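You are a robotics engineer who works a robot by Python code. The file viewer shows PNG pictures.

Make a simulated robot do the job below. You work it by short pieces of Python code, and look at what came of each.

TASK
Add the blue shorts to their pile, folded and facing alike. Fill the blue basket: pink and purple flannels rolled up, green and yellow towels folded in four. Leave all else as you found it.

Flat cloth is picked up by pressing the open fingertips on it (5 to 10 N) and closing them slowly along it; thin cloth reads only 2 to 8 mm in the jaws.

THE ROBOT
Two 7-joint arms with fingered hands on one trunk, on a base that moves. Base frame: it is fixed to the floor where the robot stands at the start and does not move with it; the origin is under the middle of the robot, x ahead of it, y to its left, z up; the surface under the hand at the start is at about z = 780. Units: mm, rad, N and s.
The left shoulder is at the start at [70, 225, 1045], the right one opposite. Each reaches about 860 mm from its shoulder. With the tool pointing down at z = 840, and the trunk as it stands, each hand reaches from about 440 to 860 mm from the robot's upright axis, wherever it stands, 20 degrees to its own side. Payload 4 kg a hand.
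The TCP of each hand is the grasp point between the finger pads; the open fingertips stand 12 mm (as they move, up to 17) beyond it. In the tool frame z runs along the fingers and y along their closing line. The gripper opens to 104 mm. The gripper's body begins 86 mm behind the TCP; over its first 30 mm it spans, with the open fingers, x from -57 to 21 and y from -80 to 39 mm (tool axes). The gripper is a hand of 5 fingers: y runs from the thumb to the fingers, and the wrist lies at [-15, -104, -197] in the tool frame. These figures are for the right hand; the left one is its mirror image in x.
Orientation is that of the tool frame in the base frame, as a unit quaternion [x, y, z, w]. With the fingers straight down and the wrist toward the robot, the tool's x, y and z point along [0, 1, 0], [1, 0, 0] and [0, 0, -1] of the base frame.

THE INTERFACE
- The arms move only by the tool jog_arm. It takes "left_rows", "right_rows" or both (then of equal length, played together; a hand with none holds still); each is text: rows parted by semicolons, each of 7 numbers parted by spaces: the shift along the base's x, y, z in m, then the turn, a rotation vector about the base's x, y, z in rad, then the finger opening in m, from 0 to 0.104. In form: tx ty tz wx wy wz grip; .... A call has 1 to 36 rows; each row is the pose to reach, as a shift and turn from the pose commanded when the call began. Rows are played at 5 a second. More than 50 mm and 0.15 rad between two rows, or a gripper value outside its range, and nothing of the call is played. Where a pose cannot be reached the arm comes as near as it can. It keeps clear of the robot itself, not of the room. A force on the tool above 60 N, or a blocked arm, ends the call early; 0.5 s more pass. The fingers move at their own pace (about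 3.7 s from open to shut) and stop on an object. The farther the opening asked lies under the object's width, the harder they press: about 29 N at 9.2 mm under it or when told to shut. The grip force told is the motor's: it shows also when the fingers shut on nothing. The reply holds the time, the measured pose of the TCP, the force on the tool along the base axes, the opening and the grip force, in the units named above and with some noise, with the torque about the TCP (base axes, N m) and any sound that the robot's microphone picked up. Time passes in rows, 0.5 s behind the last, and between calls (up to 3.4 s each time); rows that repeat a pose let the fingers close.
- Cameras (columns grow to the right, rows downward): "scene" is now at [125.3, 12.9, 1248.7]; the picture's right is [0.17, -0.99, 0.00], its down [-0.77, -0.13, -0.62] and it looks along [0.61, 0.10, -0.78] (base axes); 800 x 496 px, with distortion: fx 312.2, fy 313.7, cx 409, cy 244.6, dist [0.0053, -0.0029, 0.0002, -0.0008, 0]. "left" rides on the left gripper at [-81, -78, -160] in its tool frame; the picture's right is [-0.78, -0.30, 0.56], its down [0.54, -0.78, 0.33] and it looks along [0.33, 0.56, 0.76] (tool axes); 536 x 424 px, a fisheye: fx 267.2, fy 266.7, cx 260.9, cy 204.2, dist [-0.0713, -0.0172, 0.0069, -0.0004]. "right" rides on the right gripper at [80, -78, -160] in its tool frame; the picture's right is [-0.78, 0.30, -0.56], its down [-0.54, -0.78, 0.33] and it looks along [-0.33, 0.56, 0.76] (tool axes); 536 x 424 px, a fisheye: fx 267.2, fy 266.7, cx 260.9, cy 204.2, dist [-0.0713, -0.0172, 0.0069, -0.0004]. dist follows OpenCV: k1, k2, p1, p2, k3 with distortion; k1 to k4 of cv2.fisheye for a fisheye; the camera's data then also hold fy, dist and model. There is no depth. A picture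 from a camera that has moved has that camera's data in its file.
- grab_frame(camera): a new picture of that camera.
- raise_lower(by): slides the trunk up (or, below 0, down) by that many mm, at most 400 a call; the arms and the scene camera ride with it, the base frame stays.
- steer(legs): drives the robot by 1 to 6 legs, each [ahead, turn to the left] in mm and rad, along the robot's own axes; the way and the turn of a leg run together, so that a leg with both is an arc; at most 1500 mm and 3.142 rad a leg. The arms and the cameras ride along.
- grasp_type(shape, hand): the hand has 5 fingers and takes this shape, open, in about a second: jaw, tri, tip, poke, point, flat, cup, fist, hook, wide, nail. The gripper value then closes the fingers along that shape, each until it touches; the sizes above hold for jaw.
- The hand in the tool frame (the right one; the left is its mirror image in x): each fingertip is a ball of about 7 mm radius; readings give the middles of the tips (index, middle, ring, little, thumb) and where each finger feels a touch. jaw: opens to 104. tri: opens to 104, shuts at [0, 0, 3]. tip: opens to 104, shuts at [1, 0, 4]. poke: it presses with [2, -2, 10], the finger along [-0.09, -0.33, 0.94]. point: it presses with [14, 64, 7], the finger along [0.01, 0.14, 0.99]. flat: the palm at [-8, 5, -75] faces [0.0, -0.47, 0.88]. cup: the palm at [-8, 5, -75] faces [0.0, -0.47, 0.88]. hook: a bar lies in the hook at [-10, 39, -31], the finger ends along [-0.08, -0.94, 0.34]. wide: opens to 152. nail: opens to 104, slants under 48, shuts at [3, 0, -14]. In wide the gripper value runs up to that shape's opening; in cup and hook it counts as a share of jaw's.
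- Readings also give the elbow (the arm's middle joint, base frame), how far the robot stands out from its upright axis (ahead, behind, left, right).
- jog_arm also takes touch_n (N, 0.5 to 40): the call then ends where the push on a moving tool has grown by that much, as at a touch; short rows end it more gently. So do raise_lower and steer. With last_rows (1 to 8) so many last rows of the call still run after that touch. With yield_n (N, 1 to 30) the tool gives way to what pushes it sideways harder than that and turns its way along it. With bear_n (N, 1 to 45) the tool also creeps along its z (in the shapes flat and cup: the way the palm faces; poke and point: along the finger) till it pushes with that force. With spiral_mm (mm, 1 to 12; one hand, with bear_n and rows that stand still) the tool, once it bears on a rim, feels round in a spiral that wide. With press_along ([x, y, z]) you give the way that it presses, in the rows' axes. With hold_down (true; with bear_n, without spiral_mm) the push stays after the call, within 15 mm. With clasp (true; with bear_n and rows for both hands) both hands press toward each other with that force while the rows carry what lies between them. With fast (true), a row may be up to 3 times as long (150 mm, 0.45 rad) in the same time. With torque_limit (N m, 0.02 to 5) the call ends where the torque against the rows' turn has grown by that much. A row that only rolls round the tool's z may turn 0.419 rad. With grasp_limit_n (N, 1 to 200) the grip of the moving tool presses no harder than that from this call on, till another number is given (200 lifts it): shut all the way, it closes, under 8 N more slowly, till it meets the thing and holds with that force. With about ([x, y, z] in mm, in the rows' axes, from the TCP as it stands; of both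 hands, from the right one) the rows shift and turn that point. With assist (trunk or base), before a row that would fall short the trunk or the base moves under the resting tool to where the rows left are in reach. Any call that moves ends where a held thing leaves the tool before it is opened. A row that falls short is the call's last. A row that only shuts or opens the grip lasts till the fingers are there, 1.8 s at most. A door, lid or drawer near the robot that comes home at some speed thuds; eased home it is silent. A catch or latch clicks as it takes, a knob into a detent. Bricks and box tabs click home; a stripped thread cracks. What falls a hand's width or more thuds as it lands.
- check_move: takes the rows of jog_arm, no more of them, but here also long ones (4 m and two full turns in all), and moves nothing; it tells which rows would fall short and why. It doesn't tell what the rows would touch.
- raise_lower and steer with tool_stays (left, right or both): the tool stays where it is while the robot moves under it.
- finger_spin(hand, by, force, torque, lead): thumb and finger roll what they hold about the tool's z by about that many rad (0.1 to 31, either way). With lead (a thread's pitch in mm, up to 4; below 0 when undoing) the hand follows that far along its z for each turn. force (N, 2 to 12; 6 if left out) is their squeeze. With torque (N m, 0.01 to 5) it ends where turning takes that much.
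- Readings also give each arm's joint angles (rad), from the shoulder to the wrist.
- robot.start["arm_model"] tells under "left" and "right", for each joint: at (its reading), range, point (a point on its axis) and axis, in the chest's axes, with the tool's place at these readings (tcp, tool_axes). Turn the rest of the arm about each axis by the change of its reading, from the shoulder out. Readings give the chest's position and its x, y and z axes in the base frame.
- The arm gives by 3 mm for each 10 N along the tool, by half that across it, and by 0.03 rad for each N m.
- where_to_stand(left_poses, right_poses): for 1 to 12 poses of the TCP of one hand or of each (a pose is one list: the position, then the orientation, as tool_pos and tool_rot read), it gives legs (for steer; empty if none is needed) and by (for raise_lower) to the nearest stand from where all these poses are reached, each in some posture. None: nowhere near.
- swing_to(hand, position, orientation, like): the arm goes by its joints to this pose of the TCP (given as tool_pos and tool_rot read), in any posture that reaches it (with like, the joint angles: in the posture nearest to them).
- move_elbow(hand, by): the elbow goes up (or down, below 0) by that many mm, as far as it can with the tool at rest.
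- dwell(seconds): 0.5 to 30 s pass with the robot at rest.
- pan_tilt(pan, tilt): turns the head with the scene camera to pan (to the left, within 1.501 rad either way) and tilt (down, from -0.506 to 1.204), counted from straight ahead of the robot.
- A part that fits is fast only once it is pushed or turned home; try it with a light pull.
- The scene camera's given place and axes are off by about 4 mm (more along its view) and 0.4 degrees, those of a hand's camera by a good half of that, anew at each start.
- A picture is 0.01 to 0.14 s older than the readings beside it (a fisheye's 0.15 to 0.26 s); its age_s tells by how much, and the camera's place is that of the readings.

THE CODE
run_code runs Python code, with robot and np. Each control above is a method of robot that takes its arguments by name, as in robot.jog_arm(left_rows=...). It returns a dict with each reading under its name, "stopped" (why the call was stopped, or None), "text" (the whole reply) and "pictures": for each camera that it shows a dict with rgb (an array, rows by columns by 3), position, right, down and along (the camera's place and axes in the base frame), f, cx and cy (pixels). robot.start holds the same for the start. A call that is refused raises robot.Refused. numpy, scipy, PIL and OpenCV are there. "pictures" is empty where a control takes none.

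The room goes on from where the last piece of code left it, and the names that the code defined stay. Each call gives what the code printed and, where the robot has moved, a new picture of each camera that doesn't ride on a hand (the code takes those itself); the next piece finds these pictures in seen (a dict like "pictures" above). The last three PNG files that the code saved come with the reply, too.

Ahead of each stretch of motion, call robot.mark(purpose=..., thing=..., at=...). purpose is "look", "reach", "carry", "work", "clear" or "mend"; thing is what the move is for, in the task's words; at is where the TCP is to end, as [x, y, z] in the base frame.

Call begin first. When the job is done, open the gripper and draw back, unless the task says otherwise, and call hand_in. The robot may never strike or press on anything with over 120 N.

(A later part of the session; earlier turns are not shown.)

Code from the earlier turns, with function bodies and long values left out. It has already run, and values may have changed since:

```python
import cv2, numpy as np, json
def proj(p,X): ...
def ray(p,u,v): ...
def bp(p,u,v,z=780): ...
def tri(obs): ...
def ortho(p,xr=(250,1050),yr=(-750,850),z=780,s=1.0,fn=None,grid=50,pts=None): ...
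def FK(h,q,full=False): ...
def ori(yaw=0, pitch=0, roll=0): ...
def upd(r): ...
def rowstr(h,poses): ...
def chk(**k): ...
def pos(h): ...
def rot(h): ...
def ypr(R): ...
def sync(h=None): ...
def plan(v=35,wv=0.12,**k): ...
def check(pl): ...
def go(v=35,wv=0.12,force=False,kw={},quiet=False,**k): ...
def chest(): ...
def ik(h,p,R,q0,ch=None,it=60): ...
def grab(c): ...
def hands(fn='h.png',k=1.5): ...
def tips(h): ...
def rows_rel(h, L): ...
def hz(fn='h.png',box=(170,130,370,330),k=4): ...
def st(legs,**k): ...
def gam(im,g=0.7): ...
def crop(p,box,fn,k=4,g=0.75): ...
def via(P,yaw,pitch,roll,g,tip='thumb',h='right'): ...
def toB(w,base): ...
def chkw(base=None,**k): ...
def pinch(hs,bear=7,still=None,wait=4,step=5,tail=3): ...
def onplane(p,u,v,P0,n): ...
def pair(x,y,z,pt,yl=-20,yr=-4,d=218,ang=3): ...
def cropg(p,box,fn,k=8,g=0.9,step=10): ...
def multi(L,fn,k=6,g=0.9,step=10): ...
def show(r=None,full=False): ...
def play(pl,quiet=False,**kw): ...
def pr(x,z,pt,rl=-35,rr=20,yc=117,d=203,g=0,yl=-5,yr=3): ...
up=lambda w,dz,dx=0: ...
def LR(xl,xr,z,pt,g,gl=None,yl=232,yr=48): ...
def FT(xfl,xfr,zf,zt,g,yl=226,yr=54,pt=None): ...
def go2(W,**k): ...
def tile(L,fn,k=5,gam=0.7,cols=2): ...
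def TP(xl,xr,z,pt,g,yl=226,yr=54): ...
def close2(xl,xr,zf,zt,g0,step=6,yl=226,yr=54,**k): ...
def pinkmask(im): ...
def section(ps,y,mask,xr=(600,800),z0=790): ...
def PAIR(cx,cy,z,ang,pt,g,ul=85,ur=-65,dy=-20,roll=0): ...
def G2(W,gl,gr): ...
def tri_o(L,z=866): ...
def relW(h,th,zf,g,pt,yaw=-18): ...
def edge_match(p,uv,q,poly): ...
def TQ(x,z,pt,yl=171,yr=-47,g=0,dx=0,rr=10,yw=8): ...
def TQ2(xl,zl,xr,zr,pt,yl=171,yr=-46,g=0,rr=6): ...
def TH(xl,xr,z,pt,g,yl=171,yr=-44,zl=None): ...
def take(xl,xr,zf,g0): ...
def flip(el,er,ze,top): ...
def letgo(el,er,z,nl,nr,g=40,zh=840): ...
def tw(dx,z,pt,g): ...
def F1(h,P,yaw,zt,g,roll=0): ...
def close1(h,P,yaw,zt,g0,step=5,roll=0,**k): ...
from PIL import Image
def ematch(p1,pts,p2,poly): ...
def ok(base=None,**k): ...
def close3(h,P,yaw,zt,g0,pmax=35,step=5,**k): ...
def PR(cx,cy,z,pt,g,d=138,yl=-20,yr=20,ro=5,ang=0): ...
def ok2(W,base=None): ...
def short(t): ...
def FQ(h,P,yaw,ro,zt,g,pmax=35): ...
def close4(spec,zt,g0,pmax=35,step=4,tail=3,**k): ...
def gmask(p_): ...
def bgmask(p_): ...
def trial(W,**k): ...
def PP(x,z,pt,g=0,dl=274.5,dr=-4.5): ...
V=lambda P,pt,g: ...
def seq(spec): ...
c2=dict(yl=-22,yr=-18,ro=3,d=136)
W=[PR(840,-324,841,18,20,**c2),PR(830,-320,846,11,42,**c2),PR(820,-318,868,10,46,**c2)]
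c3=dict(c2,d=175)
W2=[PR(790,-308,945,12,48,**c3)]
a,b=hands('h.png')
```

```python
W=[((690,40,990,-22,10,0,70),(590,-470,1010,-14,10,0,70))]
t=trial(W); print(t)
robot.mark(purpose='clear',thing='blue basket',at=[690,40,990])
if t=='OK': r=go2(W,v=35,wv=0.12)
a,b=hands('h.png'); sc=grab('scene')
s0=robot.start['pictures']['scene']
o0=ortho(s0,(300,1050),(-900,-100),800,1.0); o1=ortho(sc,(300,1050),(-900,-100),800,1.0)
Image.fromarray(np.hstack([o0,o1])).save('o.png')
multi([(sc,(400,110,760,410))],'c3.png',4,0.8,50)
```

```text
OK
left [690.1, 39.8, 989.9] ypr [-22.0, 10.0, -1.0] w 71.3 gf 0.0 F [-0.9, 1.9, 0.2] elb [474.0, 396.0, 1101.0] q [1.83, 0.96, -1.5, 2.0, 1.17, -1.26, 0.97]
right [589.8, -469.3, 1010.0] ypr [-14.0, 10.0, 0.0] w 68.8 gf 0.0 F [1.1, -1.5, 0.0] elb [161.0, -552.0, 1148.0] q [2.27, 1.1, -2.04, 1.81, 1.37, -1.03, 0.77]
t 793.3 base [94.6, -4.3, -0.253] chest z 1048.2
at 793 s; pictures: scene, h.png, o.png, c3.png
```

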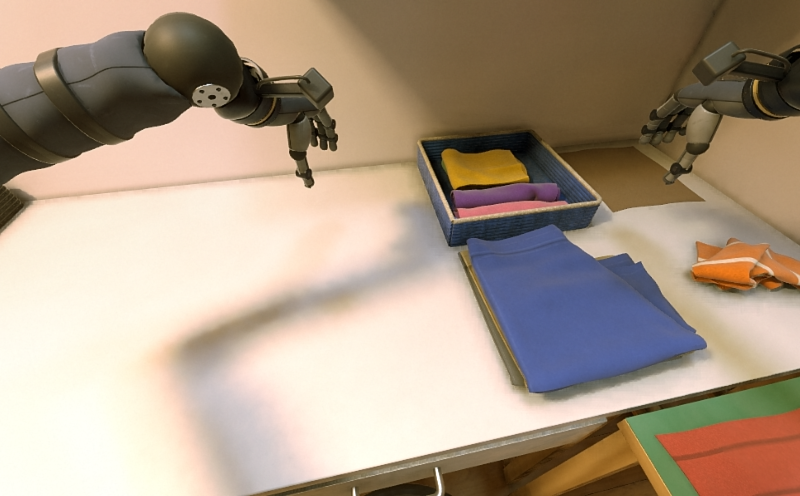

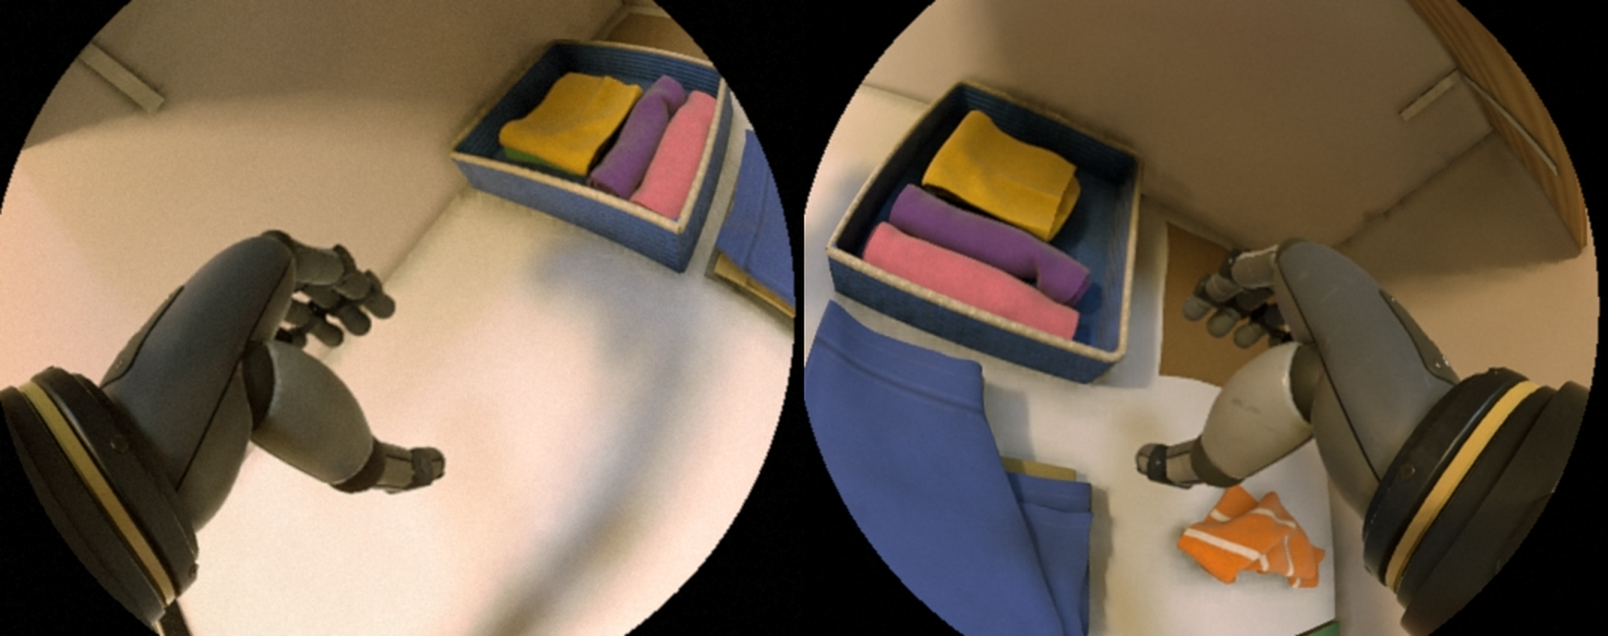

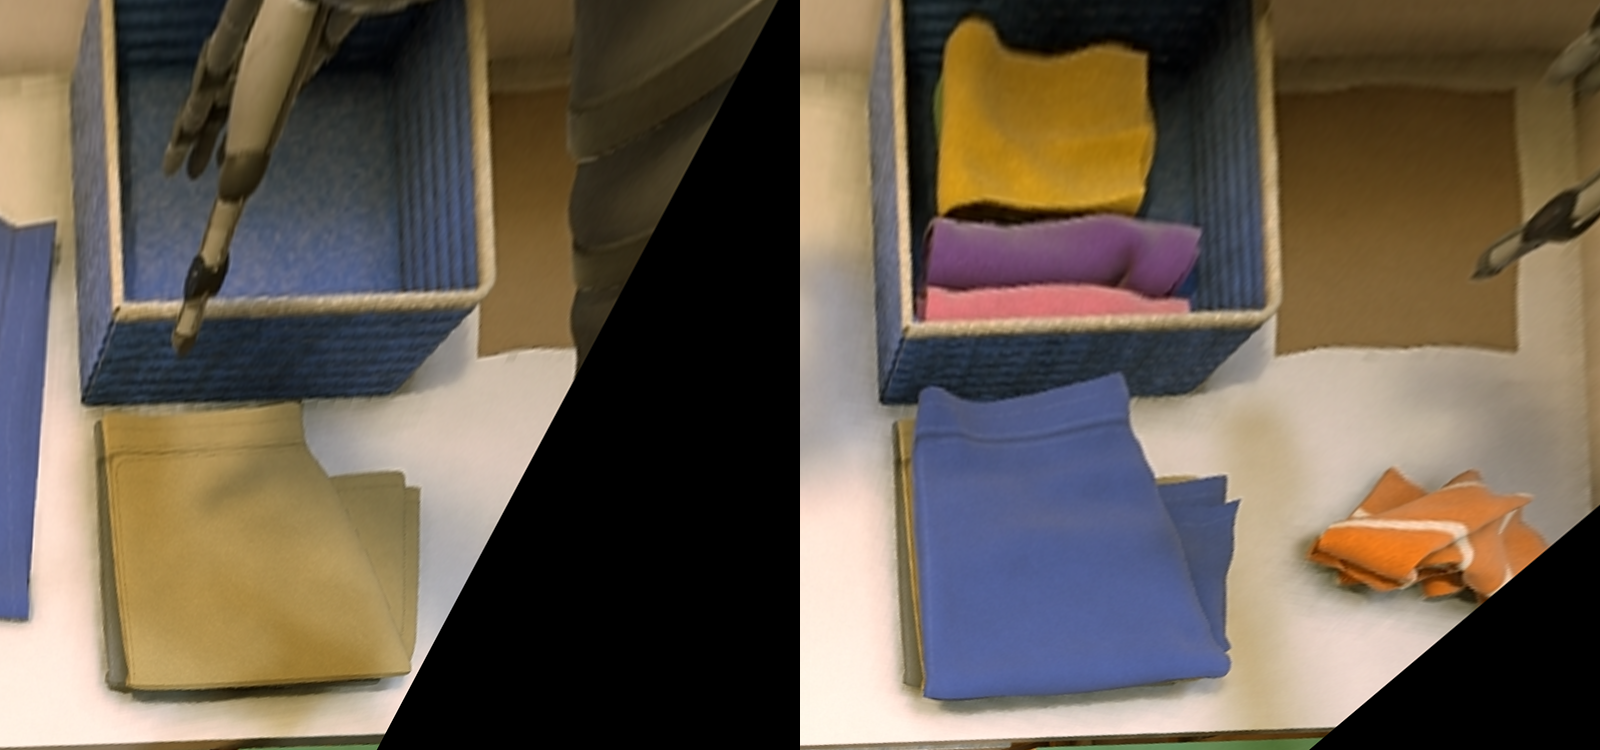

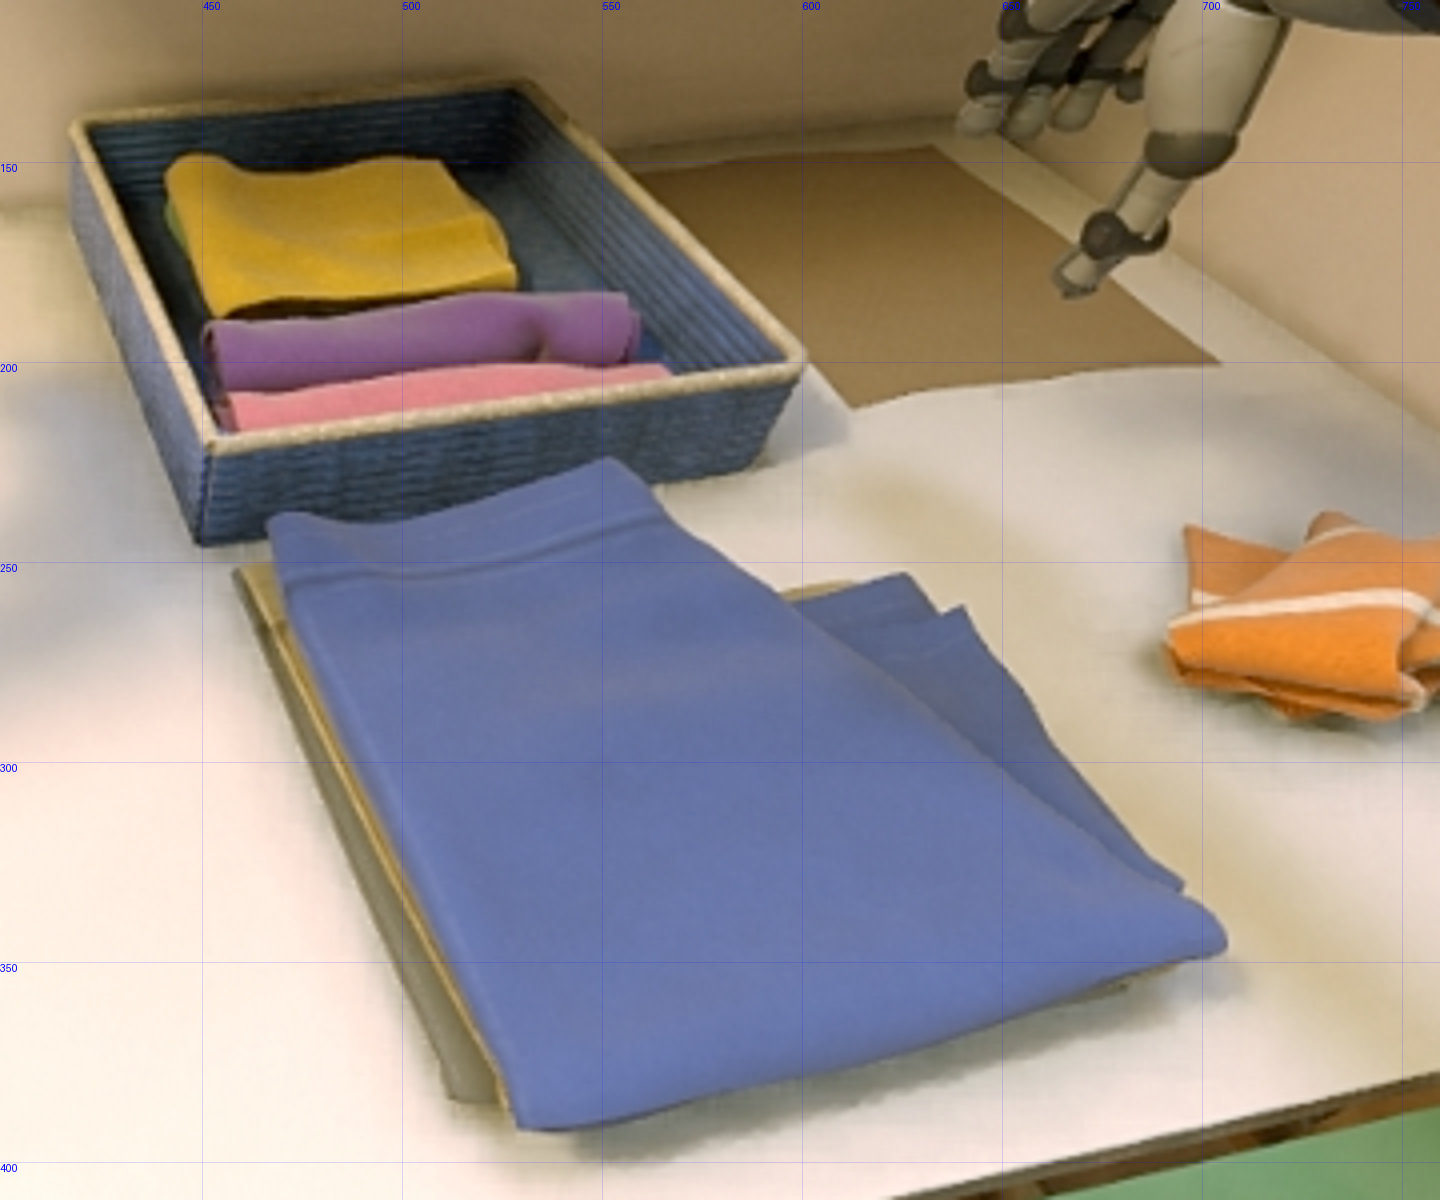

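Request:
hand_in()

```text
Handed in.
```

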